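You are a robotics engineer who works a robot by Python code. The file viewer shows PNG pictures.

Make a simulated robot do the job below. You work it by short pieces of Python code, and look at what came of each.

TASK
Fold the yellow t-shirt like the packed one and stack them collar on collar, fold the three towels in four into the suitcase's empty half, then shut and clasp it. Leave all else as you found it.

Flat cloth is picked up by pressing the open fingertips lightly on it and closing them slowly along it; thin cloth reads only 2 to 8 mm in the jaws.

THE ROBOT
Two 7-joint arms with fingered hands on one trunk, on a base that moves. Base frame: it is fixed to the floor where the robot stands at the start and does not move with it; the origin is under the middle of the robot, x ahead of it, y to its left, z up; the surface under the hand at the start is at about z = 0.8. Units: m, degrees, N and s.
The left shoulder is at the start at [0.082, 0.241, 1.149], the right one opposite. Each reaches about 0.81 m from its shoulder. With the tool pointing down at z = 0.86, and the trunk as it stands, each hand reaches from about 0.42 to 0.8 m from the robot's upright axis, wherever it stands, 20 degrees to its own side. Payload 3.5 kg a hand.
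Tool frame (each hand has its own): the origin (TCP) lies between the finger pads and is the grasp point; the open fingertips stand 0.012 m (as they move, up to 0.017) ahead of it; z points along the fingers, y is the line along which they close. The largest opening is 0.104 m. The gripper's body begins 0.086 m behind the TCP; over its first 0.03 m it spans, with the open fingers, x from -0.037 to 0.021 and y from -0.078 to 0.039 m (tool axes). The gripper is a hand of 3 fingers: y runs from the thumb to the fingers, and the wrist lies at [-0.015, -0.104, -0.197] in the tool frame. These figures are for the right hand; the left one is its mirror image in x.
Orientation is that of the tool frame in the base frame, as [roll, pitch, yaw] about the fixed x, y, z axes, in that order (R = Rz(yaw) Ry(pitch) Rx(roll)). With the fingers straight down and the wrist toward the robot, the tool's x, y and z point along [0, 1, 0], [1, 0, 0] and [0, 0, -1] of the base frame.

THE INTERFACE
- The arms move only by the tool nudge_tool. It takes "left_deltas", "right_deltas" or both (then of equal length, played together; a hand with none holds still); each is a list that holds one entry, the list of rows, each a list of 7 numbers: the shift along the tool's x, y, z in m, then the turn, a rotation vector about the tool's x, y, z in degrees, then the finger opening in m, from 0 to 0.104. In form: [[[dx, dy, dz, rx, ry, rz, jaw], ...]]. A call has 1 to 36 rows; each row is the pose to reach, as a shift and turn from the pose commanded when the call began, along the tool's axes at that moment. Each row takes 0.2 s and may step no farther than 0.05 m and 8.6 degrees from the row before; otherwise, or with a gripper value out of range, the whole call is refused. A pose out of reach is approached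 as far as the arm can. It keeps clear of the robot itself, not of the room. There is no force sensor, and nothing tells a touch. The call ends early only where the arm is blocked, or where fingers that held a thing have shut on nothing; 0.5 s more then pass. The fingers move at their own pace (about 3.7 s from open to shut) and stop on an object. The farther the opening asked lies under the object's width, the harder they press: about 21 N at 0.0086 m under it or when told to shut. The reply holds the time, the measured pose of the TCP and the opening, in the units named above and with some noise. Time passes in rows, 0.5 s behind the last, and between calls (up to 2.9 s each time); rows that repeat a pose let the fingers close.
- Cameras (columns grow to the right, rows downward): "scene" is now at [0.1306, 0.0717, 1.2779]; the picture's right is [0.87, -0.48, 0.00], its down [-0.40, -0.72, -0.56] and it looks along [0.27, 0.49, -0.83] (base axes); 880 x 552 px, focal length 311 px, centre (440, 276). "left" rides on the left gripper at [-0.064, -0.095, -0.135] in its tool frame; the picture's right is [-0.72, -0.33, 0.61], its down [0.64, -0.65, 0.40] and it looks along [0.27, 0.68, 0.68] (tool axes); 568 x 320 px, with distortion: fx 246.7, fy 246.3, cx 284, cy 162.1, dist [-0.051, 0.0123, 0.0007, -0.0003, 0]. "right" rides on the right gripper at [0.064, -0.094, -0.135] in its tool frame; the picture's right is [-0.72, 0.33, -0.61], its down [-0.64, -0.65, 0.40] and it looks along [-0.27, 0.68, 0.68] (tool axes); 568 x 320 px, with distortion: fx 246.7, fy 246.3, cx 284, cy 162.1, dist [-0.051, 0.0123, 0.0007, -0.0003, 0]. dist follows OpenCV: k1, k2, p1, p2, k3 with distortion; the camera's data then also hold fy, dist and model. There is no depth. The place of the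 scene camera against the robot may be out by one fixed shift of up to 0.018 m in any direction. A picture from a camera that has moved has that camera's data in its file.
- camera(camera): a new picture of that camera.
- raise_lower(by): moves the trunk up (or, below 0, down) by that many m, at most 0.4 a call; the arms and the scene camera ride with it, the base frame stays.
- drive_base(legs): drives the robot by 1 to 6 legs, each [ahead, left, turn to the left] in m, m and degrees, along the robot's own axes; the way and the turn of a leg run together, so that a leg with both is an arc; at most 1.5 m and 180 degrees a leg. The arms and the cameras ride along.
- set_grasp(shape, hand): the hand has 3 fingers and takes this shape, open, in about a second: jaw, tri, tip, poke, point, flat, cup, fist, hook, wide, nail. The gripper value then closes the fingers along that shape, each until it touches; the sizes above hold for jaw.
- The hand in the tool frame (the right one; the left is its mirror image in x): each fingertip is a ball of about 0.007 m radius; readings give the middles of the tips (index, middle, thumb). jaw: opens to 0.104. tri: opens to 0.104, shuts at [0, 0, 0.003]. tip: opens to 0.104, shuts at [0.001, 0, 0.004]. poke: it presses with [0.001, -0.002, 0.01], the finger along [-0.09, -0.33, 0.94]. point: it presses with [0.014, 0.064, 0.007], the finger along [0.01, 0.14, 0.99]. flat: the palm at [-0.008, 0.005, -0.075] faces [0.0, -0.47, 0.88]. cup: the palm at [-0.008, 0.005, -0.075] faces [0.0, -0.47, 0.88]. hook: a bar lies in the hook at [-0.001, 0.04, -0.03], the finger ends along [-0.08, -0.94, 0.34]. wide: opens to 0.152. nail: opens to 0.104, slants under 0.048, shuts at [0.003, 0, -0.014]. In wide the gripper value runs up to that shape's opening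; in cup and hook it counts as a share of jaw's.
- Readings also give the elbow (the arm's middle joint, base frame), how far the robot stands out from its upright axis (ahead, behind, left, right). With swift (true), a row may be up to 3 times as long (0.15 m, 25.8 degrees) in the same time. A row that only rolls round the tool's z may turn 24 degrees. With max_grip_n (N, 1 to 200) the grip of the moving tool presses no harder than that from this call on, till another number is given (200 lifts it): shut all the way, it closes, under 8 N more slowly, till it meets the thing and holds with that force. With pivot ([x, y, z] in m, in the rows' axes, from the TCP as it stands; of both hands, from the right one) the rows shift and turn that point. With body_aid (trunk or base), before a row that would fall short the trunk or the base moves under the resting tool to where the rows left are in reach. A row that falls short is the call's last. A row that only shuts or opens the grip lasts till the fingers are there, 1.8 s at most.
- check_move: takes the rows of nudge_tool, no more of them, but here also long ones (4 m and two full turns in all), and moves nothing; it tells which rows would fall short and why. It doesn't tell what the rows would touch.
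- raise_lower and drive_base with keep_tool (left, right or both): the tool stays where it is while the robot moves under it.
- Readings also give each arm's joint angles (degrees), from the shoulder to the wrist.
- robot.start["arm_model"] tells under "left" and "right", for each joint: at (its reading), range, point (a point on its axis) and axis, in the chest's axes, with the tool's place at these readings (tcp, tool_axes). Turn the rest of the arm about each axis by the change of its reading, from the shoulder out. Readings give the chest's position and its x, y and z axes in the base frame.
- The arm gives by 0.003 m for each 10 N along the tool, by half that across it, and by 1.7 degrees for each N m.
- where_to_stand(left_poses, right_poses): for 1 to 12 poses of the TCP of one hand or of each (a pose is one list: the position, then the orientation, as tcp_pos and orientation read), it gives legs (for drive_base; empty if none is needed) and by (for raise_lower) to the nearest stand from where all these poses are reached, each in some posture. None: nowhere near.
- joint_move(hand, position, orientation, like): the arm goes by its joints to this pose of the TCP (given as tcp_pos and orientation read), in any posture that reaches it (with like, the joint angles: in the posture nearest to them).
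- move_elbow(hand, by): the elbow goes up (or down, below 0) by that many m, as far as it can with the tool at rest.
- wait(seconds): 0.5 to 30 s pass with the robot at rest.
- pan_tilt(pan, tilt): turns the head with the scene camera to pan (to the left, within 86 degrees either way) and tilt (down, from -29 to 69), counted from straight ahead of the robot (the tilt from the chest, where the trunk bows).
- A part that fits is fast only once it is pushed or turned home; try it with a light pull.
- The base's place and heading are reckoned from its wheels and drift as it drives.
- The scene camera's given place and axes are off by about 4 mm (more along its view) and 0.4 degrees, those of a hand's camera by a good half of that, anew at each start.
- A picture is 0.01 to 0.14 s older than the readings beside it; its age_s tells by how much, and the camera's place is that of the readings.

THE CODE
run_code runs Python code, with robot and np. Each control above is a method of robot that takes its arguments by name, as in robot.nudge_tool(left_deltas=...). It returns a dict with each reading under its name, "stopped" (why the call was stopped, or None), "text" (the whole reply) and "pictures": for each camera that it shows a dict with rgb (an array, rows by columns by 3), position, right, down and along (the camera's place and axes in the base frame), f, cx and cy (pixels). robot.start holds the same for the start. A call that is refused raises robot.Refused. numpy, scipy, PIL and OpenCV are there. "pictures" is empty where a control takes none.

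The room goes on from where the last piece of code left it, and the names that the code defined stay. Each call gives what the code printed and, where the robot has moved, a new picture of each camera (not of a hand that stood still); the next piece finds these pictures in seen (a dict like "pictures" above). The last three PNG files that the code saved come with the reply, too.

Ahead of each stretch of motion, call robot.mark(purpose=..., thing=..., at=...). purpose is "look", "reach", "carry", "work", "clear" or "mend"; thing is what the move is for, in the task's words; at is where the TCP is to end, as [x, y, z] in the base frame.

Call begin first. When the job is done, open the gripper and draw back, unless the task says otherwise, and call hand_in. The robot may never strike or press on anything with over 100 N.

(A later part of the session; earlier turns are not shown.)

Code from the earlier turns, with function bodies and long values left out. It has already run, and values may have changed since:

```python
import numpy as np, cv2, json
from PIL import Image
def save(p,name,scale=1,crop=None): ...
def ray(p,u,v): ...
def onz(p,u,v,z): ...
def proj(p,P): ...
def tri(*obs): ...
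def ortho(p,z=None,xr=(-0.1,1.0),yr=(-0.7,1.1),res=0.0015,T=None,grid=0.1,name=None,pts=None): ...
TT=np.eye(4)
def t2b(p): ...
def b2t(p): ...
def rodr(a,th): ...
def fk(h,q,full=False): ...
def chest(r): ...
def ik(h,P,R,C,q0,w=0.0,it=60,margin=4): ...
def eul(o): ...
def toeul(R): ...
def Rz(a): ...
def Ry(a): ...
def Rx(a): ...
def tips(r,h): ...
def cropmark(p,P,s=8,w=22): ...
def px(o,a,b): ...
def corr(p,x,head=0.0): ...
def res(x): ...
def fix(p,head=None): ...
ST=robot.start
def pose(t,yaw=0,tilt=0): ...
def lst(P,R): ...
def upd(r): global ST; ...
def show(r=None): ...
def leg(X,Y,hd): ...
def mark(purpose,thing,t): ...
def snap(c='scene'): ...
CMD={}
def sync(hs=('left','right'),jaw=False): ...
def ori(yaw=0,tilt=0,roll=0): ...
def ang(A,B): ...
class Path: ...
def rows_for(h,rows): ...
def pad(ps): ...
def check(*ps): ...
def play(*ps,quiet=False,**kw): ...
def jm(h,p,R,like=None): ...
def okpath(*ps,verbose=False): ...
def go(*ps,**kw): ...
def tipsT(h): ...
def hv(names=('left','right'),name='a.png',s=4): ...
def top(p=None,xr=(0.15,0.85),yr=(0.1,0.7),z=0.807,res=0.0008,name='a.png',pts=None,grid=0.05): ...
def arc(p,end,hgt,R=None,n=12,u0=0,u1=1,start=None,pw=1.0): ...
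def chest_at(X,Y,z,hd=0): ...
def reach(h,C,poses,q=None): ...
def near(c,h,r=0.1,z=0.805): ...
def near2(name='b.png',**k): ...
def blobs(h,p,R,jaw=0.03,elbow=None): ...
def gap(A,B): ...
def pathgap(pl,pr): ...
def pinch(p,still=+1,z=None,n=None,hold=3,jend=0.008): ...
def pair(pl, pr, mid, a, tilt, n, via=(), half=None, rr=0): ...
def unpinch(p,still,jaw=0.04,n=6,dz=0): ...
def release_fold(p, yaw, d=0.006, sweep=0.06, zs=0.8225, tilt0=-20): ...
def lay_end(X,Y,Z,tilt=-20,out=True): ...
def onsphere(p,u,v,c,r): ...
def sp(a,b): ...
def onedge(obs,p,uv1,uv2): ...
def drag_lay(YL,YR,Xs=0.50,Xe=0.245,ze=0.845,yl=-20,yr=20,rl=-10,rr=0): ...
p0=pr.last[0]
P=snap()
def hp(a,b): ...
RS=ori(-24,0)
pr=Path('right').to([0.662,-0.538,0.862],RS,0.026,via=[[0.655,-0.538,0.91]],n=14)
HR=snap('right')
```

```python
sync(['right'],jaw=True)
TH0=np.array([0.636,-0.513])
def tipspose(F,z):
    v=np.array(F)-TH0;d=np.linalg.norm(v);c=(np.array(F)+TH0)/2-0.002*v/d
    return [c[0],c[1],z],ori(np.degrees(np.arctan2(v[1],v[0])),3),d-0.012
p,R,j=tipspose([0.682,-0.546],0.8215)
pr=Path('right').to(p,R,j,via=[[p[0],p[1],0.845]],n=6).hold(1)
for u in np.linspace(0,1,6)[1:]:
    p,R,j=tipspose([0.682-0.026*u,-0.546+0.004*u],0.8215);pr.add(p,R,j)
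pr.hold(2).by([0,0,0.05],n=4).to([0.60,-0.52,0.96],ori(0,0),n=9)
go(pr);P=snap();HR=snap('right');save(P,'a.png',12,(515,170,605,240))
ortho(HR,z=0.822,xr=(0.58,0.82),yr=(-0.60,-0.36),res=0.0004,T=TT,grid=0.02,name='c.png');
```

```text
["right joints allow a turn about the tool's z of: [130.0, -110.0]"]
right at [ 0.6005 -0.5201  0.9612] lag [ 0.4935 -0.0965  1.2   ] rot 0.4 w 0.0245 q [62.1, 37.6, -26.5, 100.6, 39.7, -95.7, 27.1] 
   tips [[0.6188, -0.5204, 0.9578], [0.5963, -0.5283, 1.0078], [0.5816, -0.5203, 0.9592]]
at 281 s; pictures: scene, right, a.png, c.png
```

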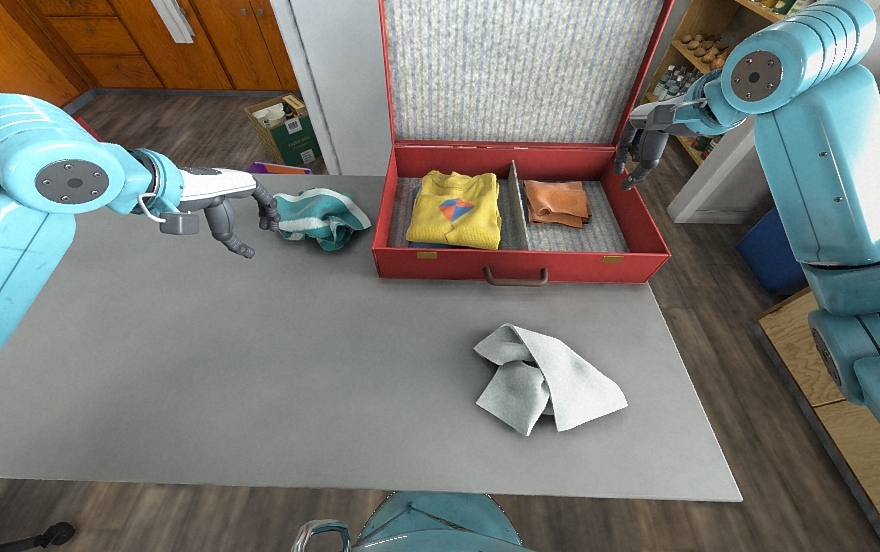

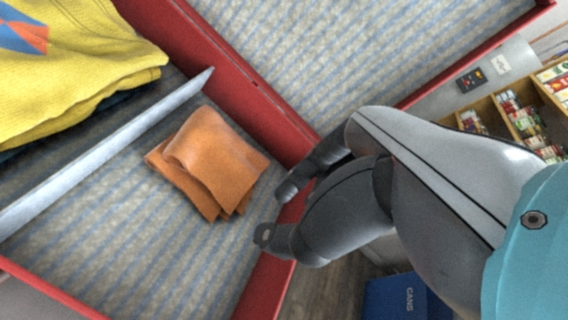

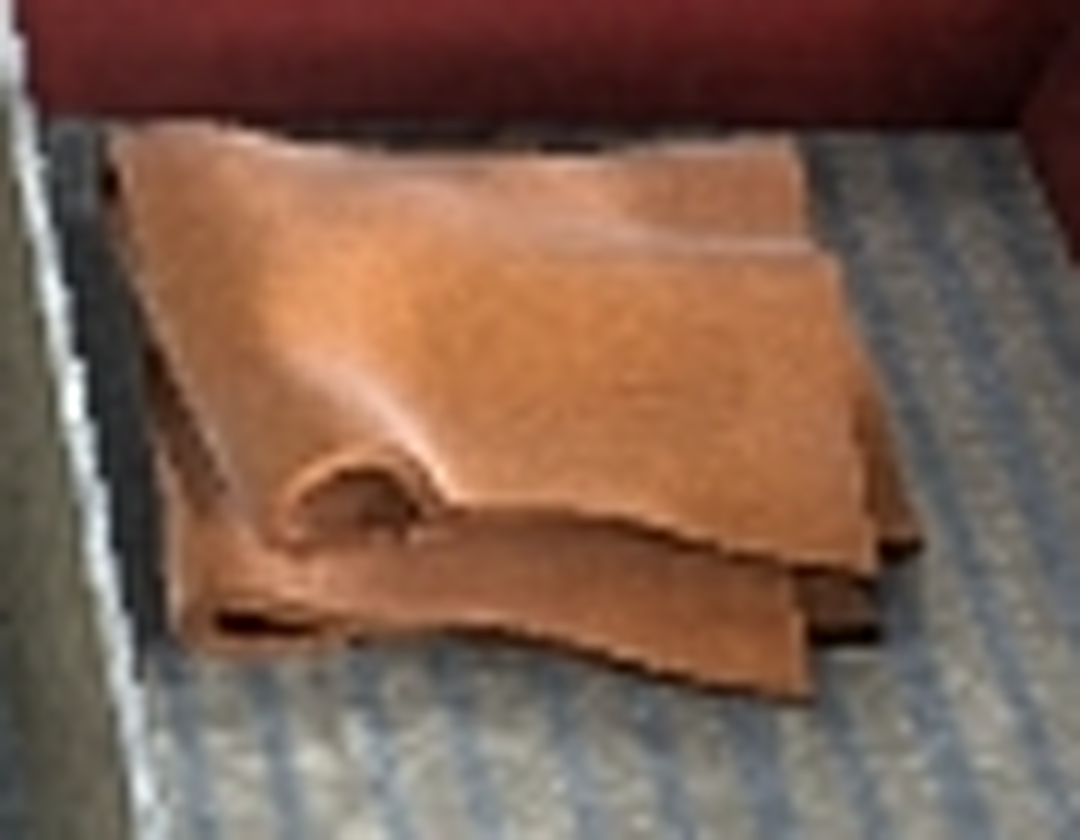

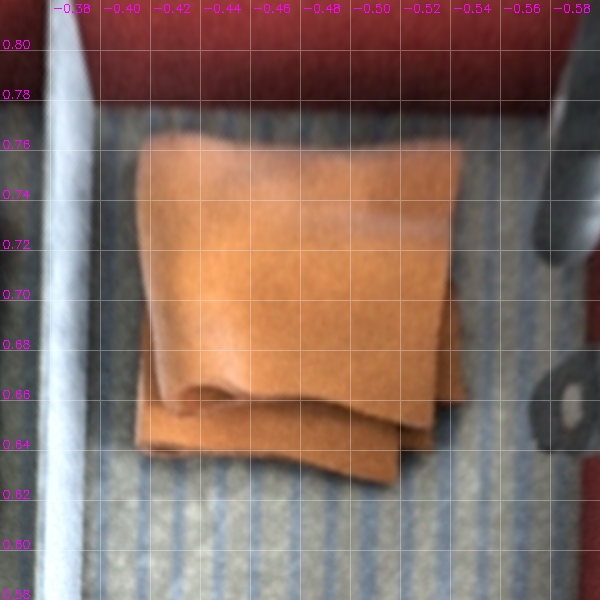

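```python
mark('reach','grey towel corner',[0.295,-0.30,0.83])
upd(robot.set_grasp(shape='jaw',hand='right'))
upd(robot.drive_base(legs=[leg(-0.11,-0.10,0)]));upd(robot.raise_lower(by=0.12));show();sync(jaw=True)
P=snap();HR=snap('right');top(P,xr=(0.2,0.48),yr=(-0.53,-0.22),z=0.806,res=0.0004,grid=0.02,name='a.png');
```

```text
left t [0.3883 0.1677 1.0435] o [-179.5, -0.1, 98.6] w 0.0406 q [44.0, 48.2, -25.5, 115.8, 51.1, -87.8, 24.0]
right t [ 0.4928 -0.3901  1.0799] o [-179.8, 0.3, 113.2] w 0.0982 q [58.8, 30.4, -23.5, 90.0, 34.0, -94.2, 19.9]
t= 285.2 base [-0.113  -0.1043] 23.2 chest [-0.0773 -0.1026  1.258 ] pitch 5.2 [-0.352, 0.402] [0.68, 0.24, 0.54, 0.46]
at 285 s; pictures: scene, right, left, a.png
```

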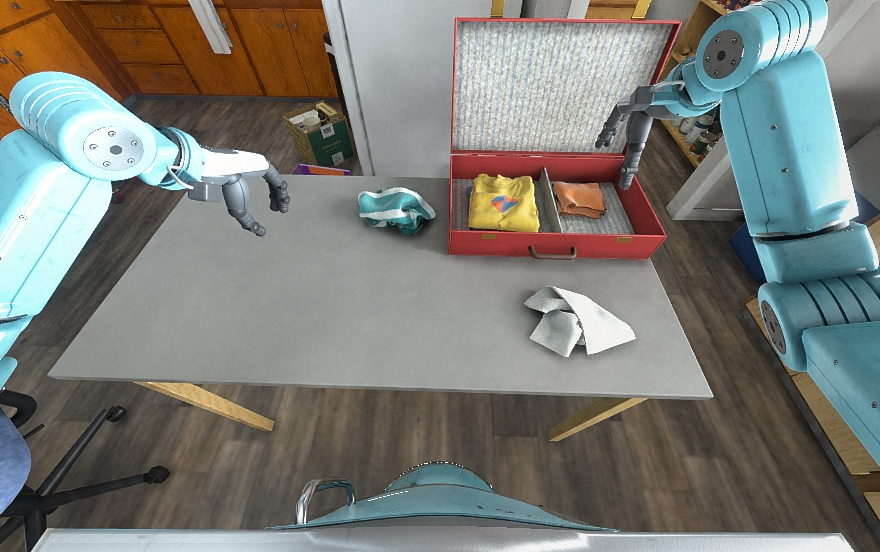

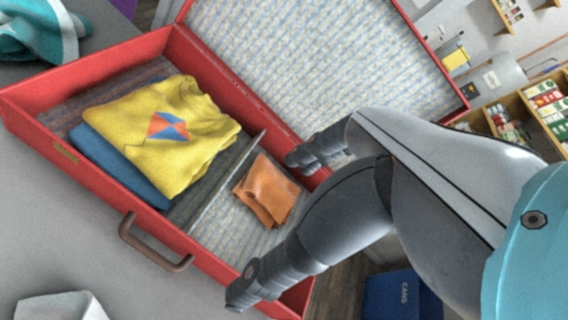

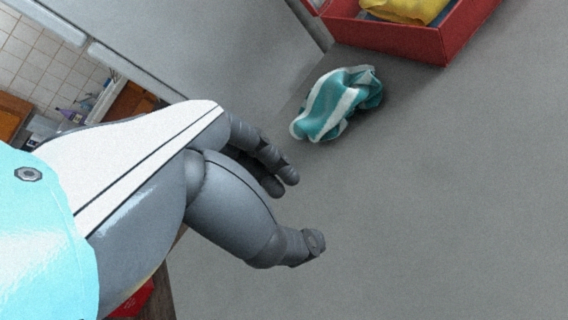

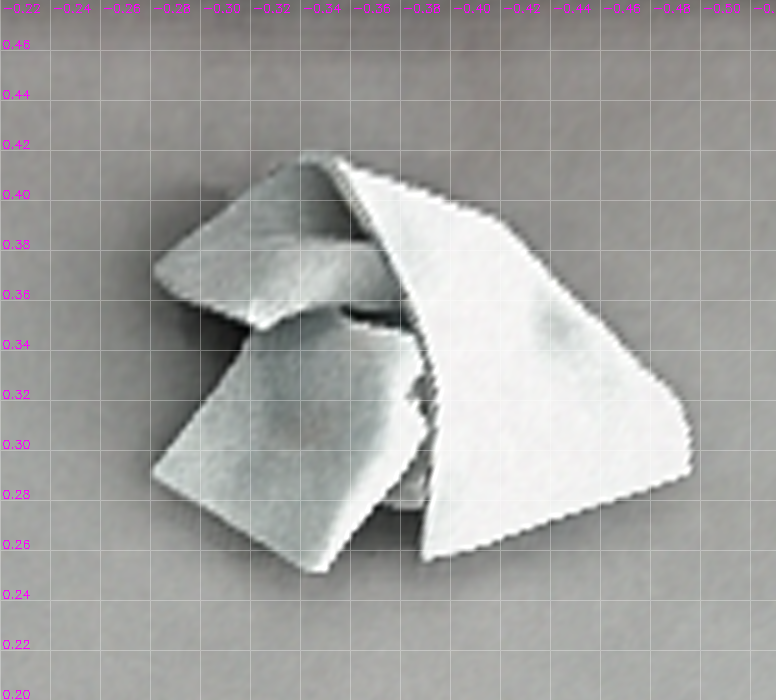

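```python
pl=Path('left').to([0.297,-0.310,0.85],ori(-79),0.027,via=[[0.32,-0.15,0.94],[0.298,-0.29,0.88]],n=18)
pr=Path('right').to([0.42,-0.50,1.03],ori(10,0,35),0.045,n=14)
print(pathgap(pl,pr));go(pl,pr);save(snap('left'),'a.png',3.5,(200,40,500,320));Image.fromarray(near([0.32,-0.33],'left',r=0.08,z=0.808)).save('b.png')
```

```text
(0.182, 17)
["left joints allow a turn about the tool's z of: [30.0, -50.0]", "right joints allow a turn about the tool's z of: [130.0, -40.0]"]
left at [ 0.2977 -0.3098  0.8505] lag [0.7063 0.1559 0.5   ] rot 0.2 w 0.0262 q [59.6, -11.9, -82.3, 59.6, 59.0, -48.2, -11.1] 
   tips [[0.2955, -0.3309, 0.8467], [0.3126, -0.3286, 0.8469], [0.2929, -0.2892, 0.8482]]
right at [ 0.4192 -0.4999  1.0315] lag [-0.8362  0.0622  1.5   ] rot 0.3 w 0.045 q [39.8, 41.5, 7.0, 73.2, 74.6, -89.5, -6.1] 
   tips [[0.4475, -0.4875, 1.0326], [0.4501, -0.5007, 1.0216], [0.3888, -0.504, 1.0292]]
at 289 s; pictures: scene, right, left, a.png, b.png
```

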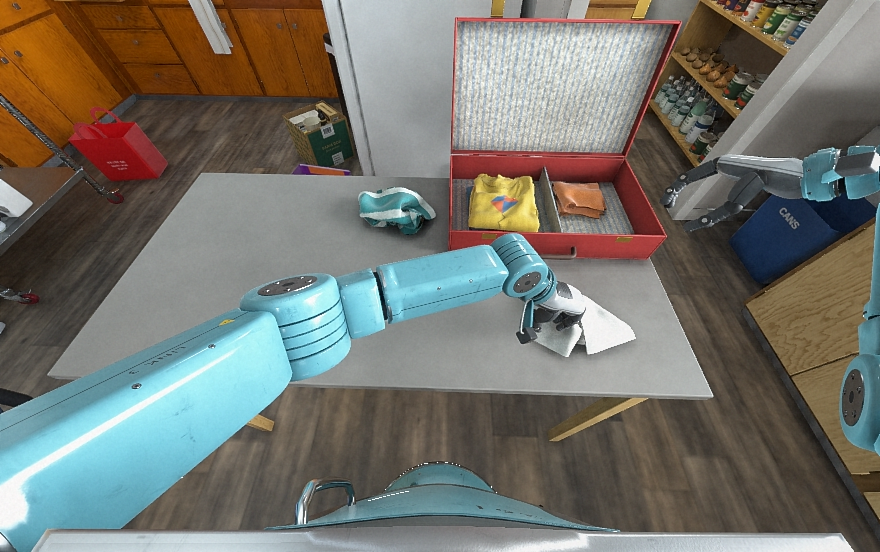

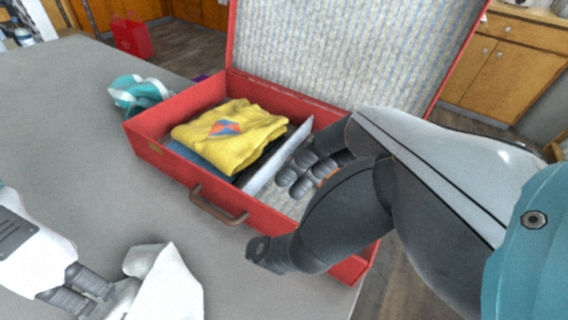

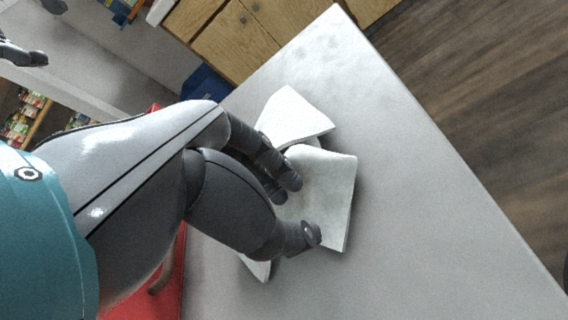

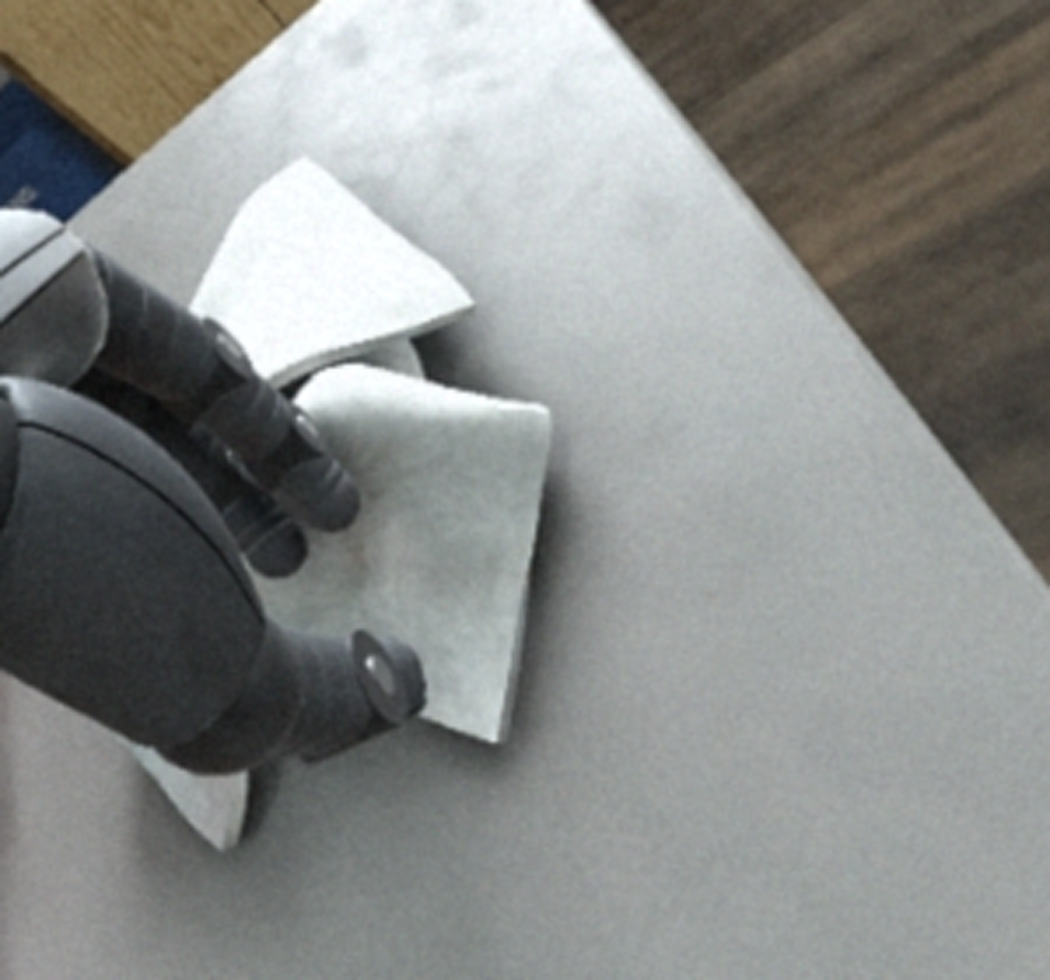

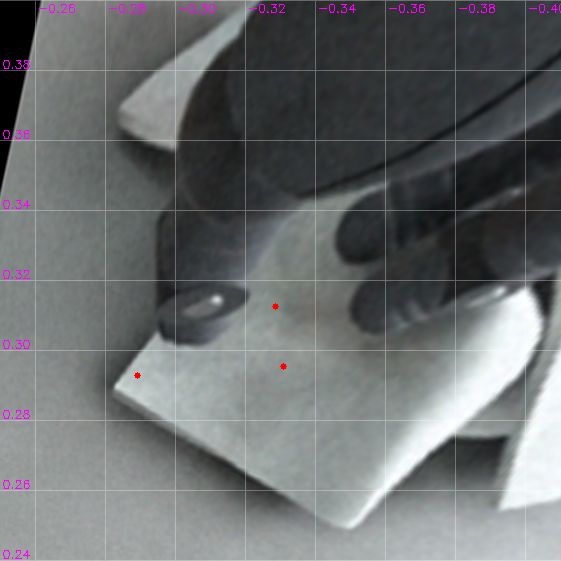

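```python
sync(['left'])
pl=Path('left').to([0.296,-0.312,0.8125],n=5).hold(1);pinch(pl,0.5,n=6,jend=0.006);go(pl);hv(['left'])
```

```text
["left joints allow a turn about the tool's z of: [10.0, -50.0]"]
left at [ 0.2969 -0.3187  0.8155] lag [-0.1378 -1.5666  3.    ] rot 0.3 w 0.0 q [58.4, -16.0, -86.5, 49.0, 64.0, -41.2, -16.5] 
   tips [[0.2921, -0.3243, 0.8107], [0.3079, -0.3179, 0.8105], [0.2964, -0.314, 0.8123]]
at 293 s; pictures: scene, left, a.png
```

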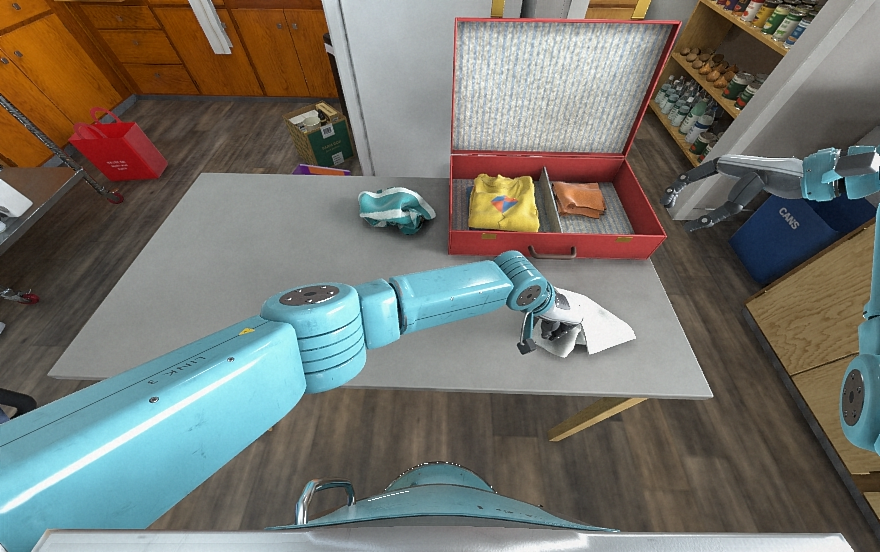

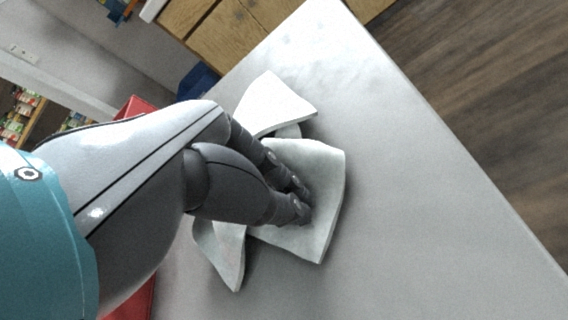

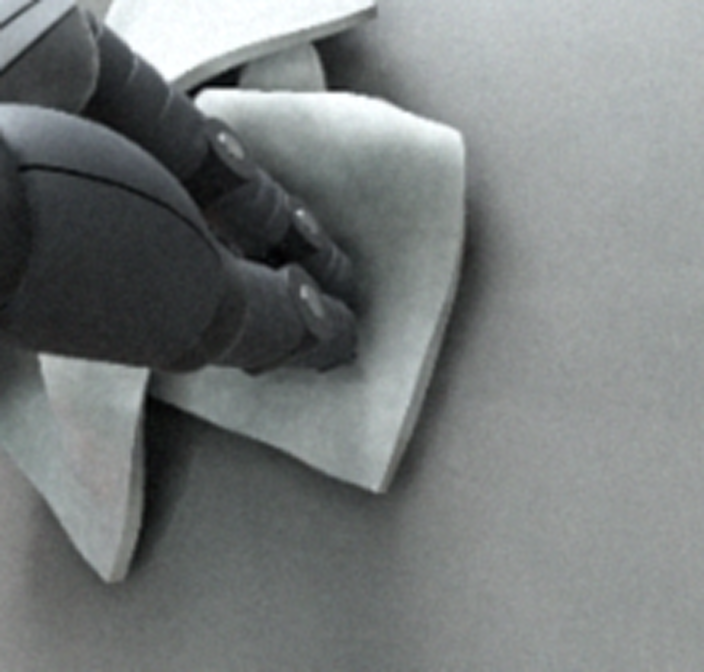

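```python
mark('mend','grey towel corner',[0.296,-0.315,0.8125])
HL=snap('left');print(b2t(onz(HL,319,263.5,0.81)))
pl=Path('left').to([0.296,-0.312,0.832],ori(-79,7),0.02,n=3).to([0.296,-0.314,0.83],jaw=0.038,n=3).hold(1).to([0.296,-0.314,0.8135],n=3).hold(1);go(pl);hv(['left'])
```

```text
[ 0.2898 -0.2788  0.81  ]
["left joints allow a turn about the tool's z of: [30.0, 0.0]"]
left at [ 0.2966 -0.3147  0.8174] lag [ 0.6117 -0.7043  3.9   ] rot 0.1 w 0.0357 q [55.9, -10.2, -85.2, 56.2, 63.4, -35.6, -17.4] 
   tips [[0.2954, -0.3428, 0.8167], [0.3123, -0.3389, 0.8167], [0.2914, -0.2895, 0.8113]]
at 297 s; pictures: scene, left, a.png
```

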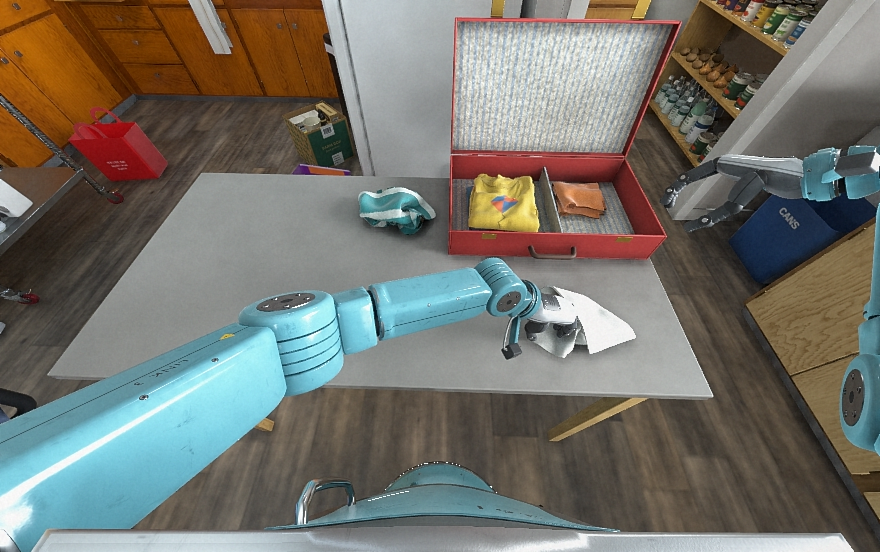

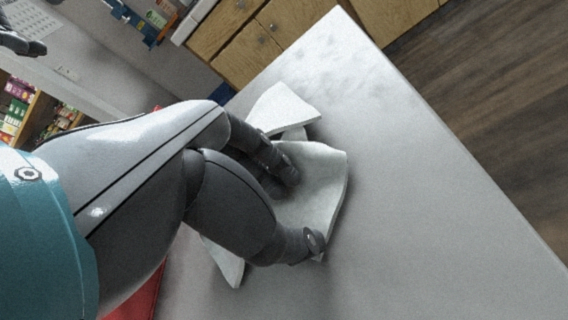

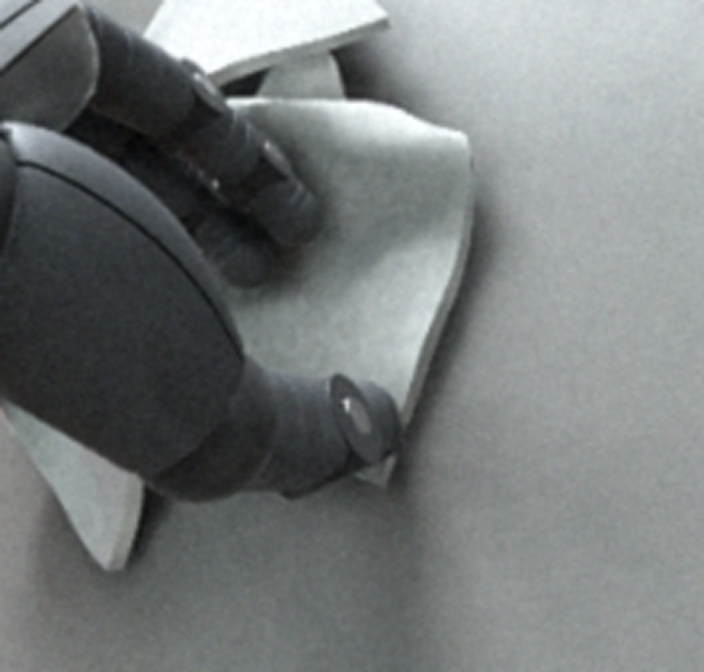

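```python
import inspect
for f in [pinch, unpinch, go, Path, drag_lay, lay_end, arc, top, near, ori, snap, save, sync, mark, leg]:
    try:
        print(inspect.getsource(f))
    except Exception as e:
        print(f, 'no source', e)
s=snap('scene'); l=snap('left')
save(s,'s.png',1.5); save(l,'l.png',2)
show()
```

```text
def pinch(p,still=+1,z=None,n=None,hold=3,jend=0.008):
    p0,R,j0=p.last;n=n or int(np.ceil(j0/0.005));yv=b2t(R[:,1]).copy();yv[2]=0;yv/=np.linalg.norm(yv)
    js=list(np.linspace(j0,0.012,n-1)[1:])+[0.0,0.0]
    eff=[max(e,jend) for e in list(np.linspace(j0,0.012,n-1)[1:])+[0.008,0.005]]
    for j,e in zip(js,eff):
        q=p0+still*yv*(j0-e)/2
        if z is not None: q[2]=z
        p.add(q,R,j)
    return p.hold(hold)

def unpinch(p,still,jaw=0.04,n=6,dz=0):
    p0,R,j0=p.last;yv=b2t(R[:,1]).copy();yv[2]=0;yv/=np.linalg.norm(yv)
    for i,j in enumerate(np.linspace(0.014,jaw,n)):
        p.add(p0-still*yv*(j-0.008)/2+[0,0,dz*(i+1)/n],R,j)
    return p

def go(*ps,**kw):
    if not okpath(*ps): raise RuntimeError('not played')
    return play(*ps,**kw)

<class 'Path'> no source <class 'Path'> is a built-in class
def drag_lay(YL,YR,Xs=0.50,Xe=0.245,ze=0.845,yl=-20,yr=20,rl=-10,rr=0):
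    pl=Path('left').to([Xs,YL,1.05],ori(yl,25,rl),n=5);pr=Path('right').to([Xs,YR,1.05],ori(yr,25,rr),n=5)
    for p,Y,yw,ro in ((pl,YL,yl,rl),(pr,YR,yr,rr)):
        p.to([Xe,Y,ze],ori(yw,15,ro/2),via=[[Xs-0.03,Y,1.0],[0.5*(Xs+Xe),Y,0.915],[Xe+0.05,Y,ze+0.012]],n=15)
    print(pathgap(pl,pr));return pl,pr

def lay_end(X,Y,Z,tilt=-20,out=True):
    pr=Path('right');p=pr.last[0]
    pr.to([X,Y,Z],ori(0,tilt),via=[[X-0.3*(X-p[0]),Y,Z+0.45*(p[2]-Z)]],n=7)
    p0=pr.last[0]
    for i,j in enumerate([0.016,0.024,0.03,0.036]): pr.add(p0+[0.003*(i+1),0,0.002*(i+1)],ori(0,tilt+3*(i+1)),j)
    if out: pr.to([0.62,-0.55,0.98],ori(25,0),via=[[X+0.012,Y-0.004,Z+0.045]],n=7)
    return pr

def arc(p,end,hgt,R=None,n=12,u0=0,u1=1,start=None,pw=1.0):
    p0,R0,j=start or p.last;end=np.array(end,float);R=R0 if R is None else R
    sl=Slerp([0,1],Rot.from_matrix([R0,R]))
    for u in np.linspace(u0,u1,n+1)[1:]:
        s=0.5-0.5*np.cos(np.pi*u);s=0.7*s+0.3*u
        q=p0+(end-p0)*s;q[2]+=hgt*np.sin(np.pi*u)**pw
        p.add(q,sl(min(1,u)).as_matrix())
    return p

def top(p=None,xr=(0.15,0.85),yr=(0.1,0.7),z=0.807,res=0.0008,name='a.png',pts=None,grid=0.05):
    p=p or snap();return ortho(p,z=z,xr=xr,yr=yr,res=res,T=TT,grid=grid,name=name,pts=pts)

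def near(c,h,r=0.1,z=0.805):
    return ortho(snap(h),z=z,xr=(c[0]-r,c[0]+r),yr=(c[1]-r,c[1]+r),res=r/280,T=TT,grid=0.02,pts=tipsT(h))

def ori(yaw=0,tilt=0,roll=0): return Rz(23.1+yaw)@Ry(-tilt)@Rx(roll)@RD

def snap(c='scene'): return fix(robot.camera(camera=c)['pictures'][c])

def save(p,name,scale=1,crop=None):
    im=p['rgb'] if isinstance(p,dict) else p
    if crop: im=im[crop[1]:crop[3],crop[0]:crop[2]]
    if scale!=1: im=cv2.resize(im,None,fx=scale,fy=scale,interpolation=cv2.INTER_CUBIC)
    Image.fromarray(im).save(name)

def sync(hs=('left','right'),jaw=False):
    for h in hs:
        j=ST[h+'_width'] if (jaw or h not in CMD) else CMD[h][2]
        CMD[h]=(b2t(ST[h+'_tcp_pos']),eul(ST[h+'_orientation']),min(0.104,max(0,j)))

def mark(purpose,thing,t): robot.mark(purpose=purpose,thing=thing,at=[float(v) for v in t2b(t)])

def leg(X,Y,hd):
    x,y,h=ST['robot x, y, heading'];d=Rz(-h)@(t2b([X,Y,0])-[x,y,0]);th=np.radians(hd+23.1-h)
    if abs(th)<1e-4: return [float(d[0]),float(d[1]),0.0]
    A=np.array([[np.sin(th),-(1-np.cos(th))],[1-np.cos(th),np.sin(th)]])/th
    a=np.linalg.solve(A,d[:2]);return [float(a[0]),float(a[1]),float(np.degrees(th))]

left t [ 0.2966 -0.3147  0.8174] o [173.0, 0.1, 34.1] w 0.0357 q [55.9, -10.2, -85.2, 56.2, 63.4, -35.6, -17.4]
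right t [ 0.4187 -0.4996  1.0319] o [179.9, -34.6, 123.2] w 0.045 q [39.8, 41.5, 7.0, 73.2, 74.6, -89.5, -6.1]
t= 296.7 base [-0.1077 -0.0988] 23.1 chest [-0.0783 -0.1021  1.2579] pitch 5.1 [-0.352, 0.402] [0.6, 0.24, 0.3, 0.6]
at 297 s; pictures: s.png, l.png
```

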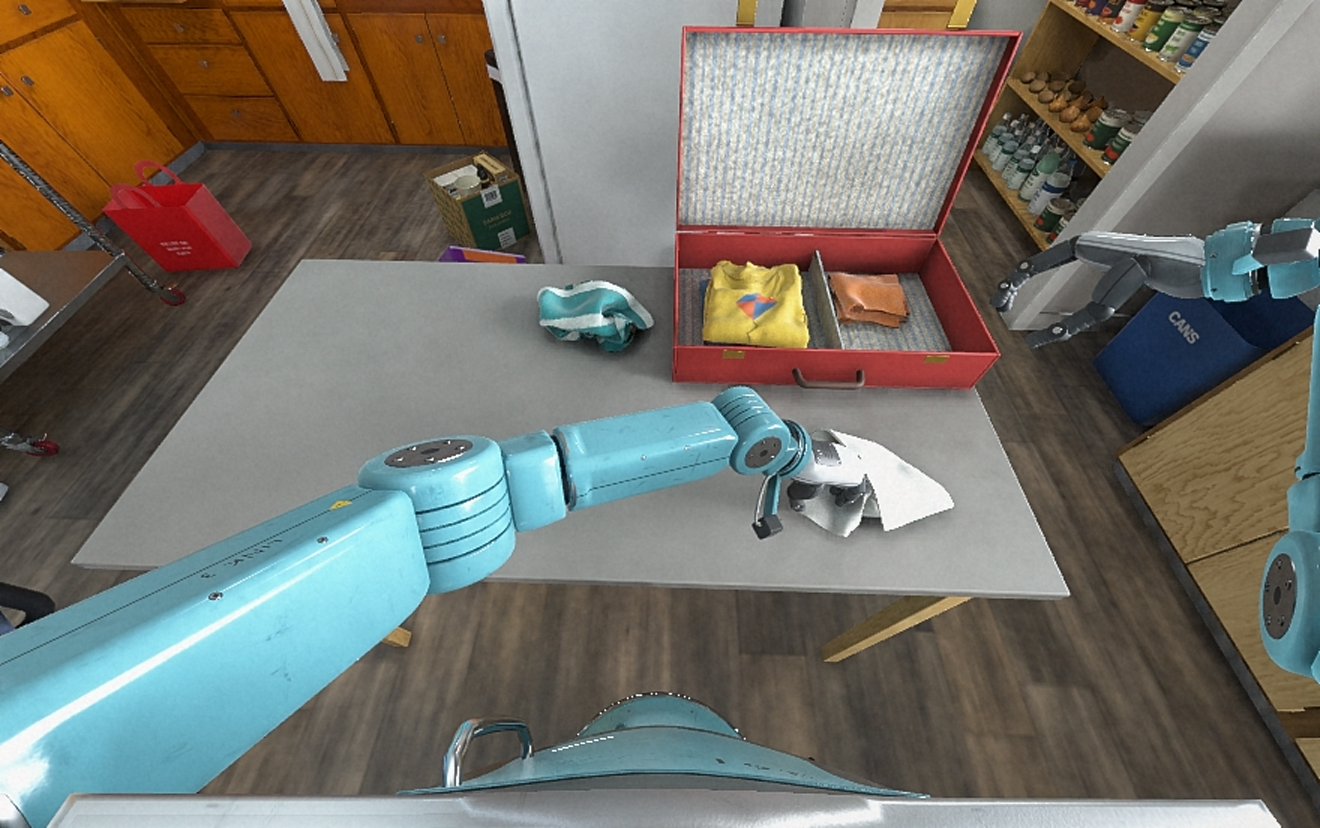

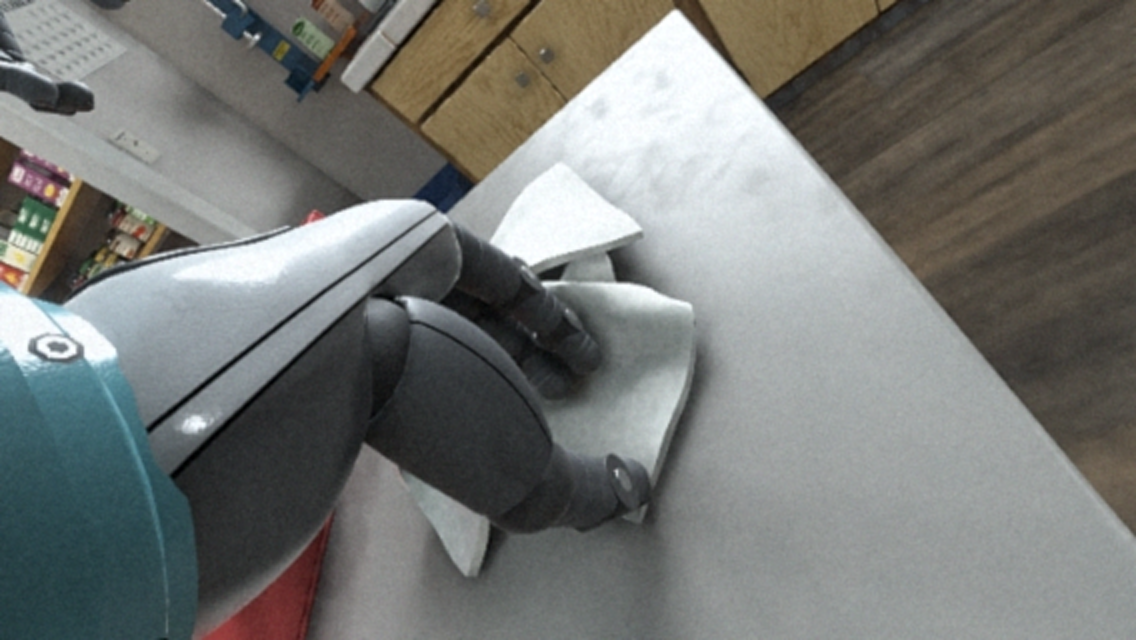

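```python
print(CMD['left'])
mark('reach','grey towel',[0.298,-0.322,0.813])
pl=Path('left'); p0,R0,j0=pl.last
yv=b2t(R0[:,1]).copy(); yv[2]=0; yv/=np.linalg.norm(yv)
js=[0.034,0.030,0.026,0.022,0.018,0.014,0.0,0.0]; eff=[0.034,0.030,0.026,0.022,0.018,0.014,0.009,0.006]
for i,(j,e) in enumerate(zip(js,eff)):
    q=p0+0.6*yv*(j0-e)/2; q[2]=0.8135-0.0008*min(1,(i+1)/3)
    pl.add(q,ori(-79,7-3*min(1,(i+1)/4)),j)
pl.hold(3)
go(pl)
save(snap('left'),'l.png',2)
```

```text
(array([ 0.296 , -0.314 ,  0.8135]), array([[ 0.8281,  0.5565,  0.0683],
       [ 0.5606, -0.8219, -0.1009],
       [ 0.    ,  0.1219, -0.9925]]), 0.038)
["left joints allow a turn about the tool's z of: [20.0, 0.0]"]
left at [ 0.2974 -0.324   0.8146] lag [-0.39   -0.5495  1.9   ] rot 0.3 w 0.005 q [56.7, -14.5, -85.3, 50.3, 64.4, -37.5, -18.8] 
   tips [[0.2933, -0.3318, 0.8123], [0.3092, -0.3257, 0.8139], [0.2995, -0.3268, 0.8166]]
at 300 s; pictures: scene, left, l.png
```

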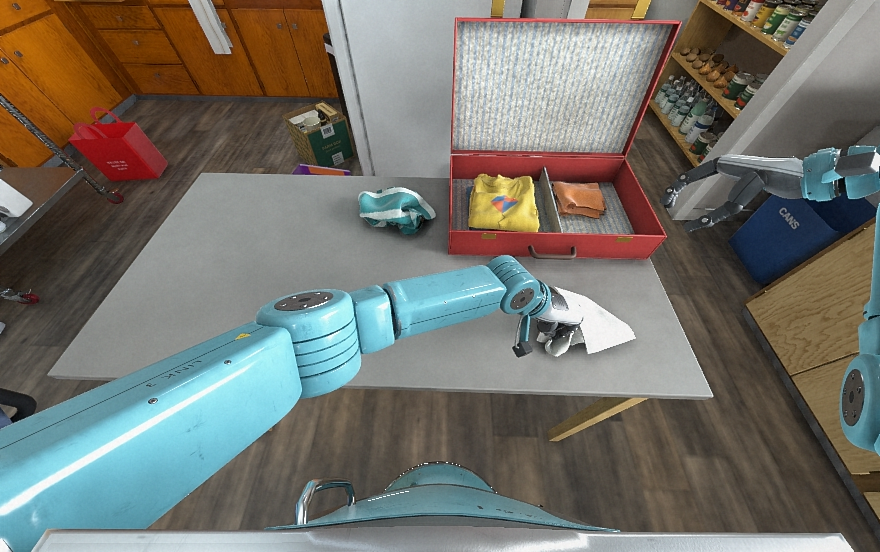

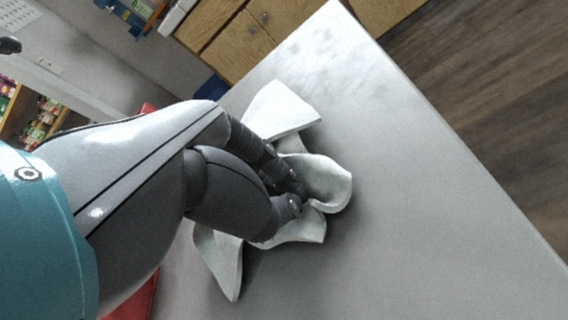

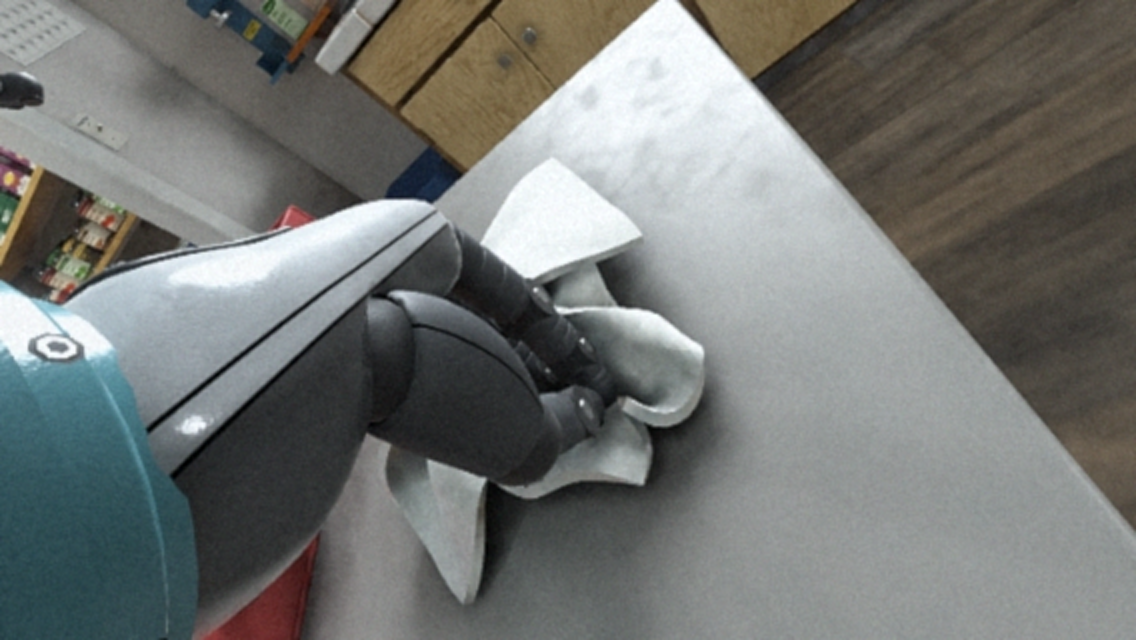

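```python
mark('carry','grey towel',[0.36,-0.03,1.16])
pl=Path('left')
pl.to([0.36,-0.03,1.16],ori(-25,30),via=[[0.298,-0.318,0.87],[0.31,-0.27,1.0],[0.34,-0.15,1.13]],n=18)
go(pl)
s=snap('scene'); save(s,'s.png',2,crop=(250,100,700,450)); save(snap('right'),'r.png',2); save(snap('left'),'l.png',2)
```

```text
STOPPED stopped in row 6 (left hand): the held thing left the tool; the commanded pose is now the measured one
["left joints allow a turn about the tool's z of: [70.0, -60.0]", 'stopped in row 6 (left hand): the held thing left the tool; the commanded pose is now the measured one']
short/stop [('left', array([-0.0588, -0.2737, -0.2358]))]
left t [ 0.3012 -0.3037  0.9242] o [170.4, -2.4, 46.4] w 0.0 q [65.3, -1.9, -86.0, 84.2, 40.3, -48.4, 24.2]
right t [ 0.4192 -0.4997  1.0311] o [179.9, -34.7, 123.2] w 0.045 q [39.8, 41.5, 7.0, 73.2, 74.6, -89.5, -6.2]
t= 301.0 base [-0.1077 -0.0988] 23.1 chest [-0.0777 -0.1023  1.2578] pitch 5.1 [-0.352, 0.402] [0.6, 0.24, 0.3, 0.6]
Traceback (most recent call last):
  File "code95", line 4, in <module>
    go(pl)
    ~~^^^^
  File "code16", line 11, in go
    return play(*ps,**kw)
  File "code14", line 55, in play
    print('short/stop',[(p.h,b2t(r[p.h+'_tcp_pos'])-CMD[p.h][0]) for p in ps]);sync([p.h for p in ps]);show();raise RuntimeError('stopped')
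                                                                                                              ^^^^^^^^^^^^^^^^^^^^^^^^^^^^^
RuntimeError: stopped
at 301 s; pictures: scene, left
```

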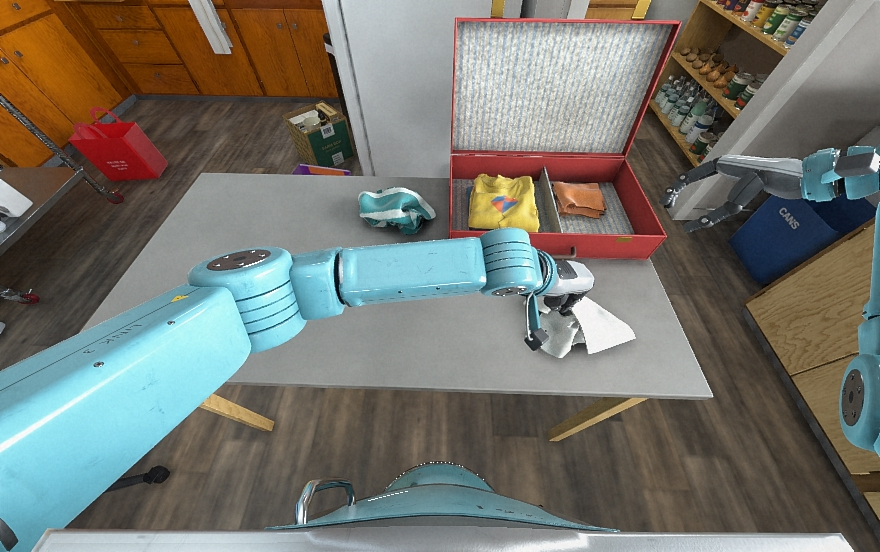

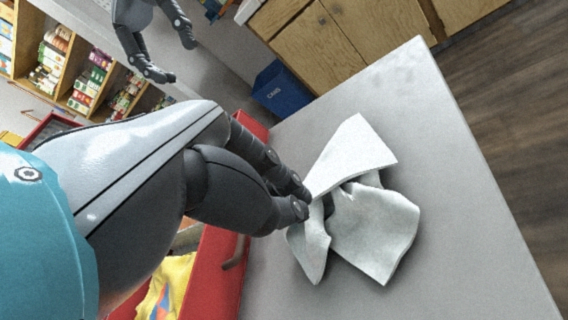

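```python
s=snap('scene'); l=snap('left'); r=snap('right')
save(s,'s.png',6,crop=(500,270,660,380)); save(l,'l.png',4,crop=(250,90,450,310)); save(r,'r.png',2)
```

```text
at 301 s; pictures: s.png, l.png, r.png
```

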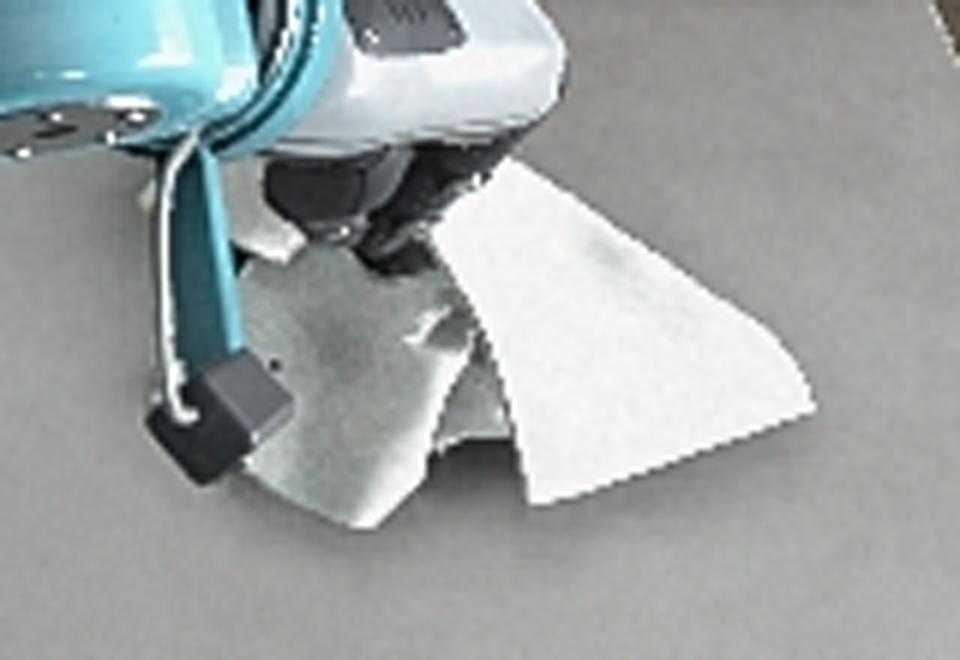

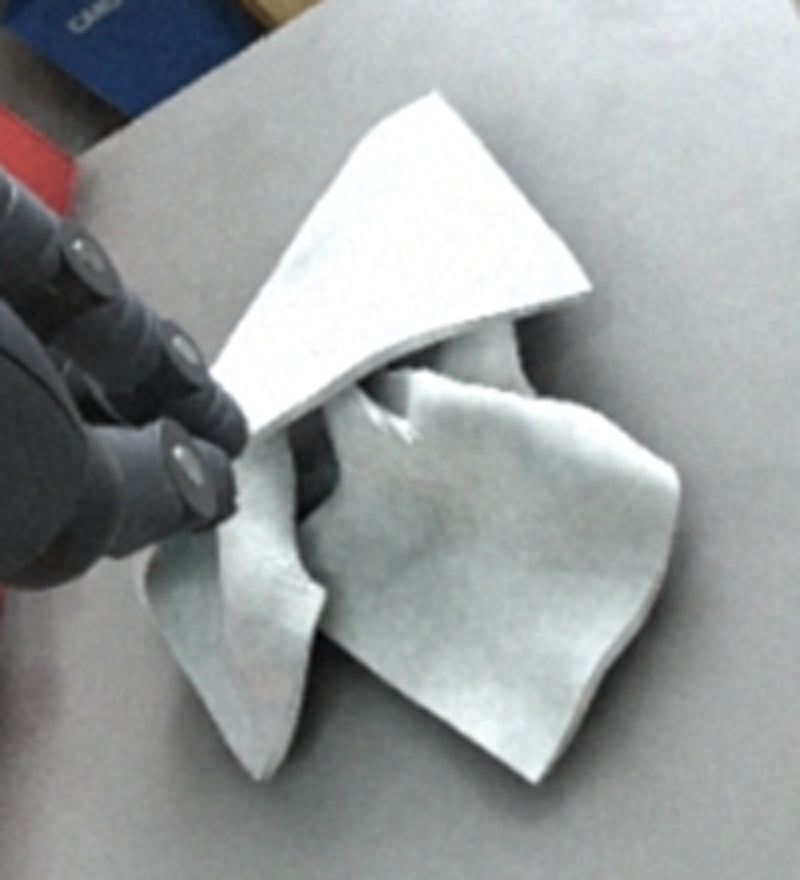

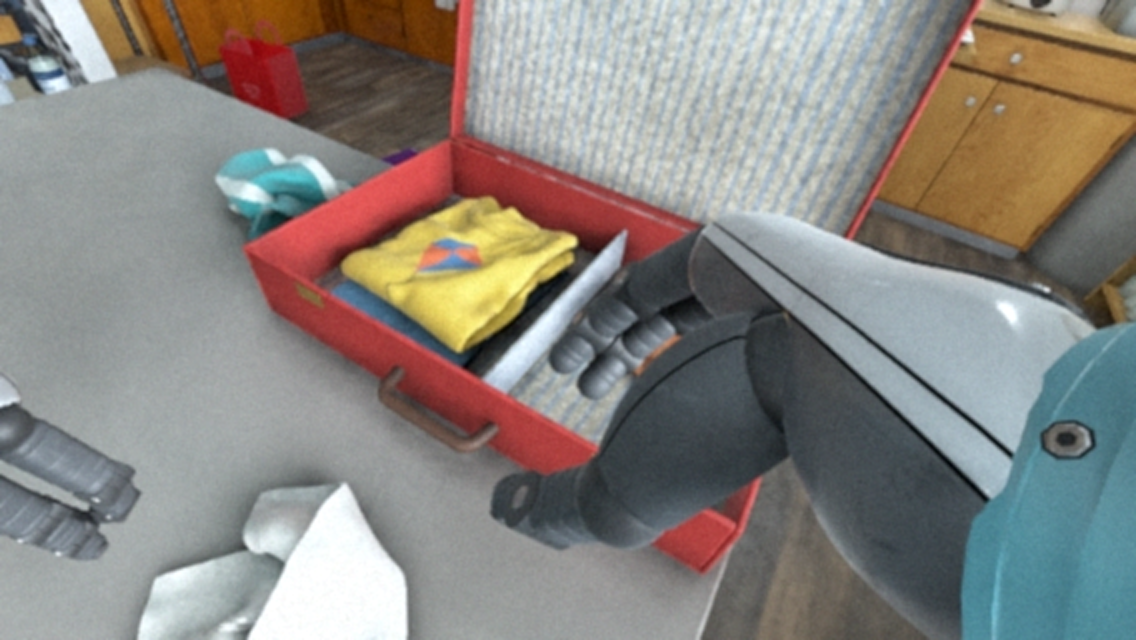

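```python
def T(*a): 
    r=tri(*a); 
    return (np.round(b2t(r[0]),4),r[1:]) if isinstance(r,tuple) else np.round(b2t(r),4)
print('d',T((s,588.8,353.8),(l,397.5,162)))
print('fold R',T((s,635.8,338),(l,359,113)))
print('b side corner',T((s,561,357.5),(l,419.5,209)))
print('apex',T((s,585,296.5),(r,172.5,242)))
print('b',T((l,384.5,285.8),(r,78,288)))
print('b on z',b2t(onz(l,384.5,285.8,0.805)))
for z in (0.81,0.82,0.83): print('a',z,b2t(onz(l,315.5,285,z)))
print('a',T((l,315.5,285),(r,131,246)))
top(s,xr=(0.2,0.48),yr=(-0.55,-0.22),z=0.82,res=0.0004,grid=0.02)
```

```text
d (array([ 0.2524, -0.3857,  0.8197]), ([0.0009847956747986804, 0.0009847956747987344],))
fold R (array([ 0.2858, -0.4883,  0.8178]), ([0.0004102039913731743, 0.00041020399137318297],))
b side corner (array([ 0.2472, -0.3338,  0.8112]), ([0.000190808302968598, 0.00019080830296852288],))
apex (array([ 0.3775, -0.382 ,  0.8697]), ([0.025457773114587894, 0.025457773114587846],))
b (array([ 0.2994, -0.2746,  0.7993]), ([0.0024049786948661953, 0.0024049786948662035],))
b on z [ 0.2946 -0.2743  0.805 ]
a 0.81 [ 0.3687 -0.2807  0.81  ]
a 0.82 [ 0.361  -0.2782  0.82  ]
a 0.83 [ 0.3533 -0.2757  0.83  ]
a (array([ 0.3787, -0.2828,  0.7991]), ([0.001426127656068065, 0.0014261276560680702],))
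at 301 s; pictures: a.png
```

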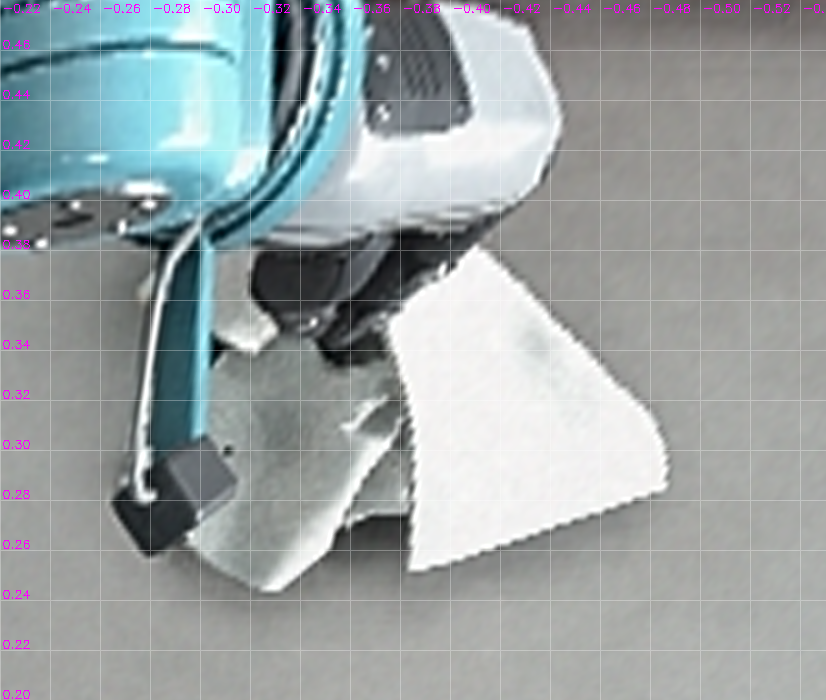

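```python
def tcp_for_thumb(th,R,j):
    Rt=np.array([b2t(R[:,i]) for i in range(3)]).T
    return np.array(th)-Rt@np.array([0,-(j/2+0.0075),0.0025])
Rg=ori(-48,36); j=0.05
sync(['left'])
th0=np.array([0.240,-0.372,0.816])
p0=tcp_for_thumb(th0,Rg,j); print(p0)
mark('mend','grey towel',p0)
pl=Path('left').to(p0,Rg,j,via=[[0.262,-0.36,0.895]],n=10)
go(pl)
s=snap('scene'); l=snap('left')
save(s,'s.png',6,crop=(500,270,660,380)); save(l,'l.png',2); save(snap('right'),'r.png',2)
```

```text
[ 0.2566 -0.3904  0.8371]
["left joints allow a turn about the tool's z of: [90.0, 0.0]"]
left at [ 0.2563 -0.3908  0.8371] lag [-0.2838 -0.3526 -0.0256] rot 0.3 w 0.0486 q [44.5, -15.5, -102.1, 62.7, -38.8, -40.4, 95.3] 
   tips [[0.2701, -0.4166, 0.852], [0.2827, -0.4041, 0.8527], [0.241, -0.371, 0.8155]]
at 304 s; pictures: scene, left, s.png, l.png, r.png
```

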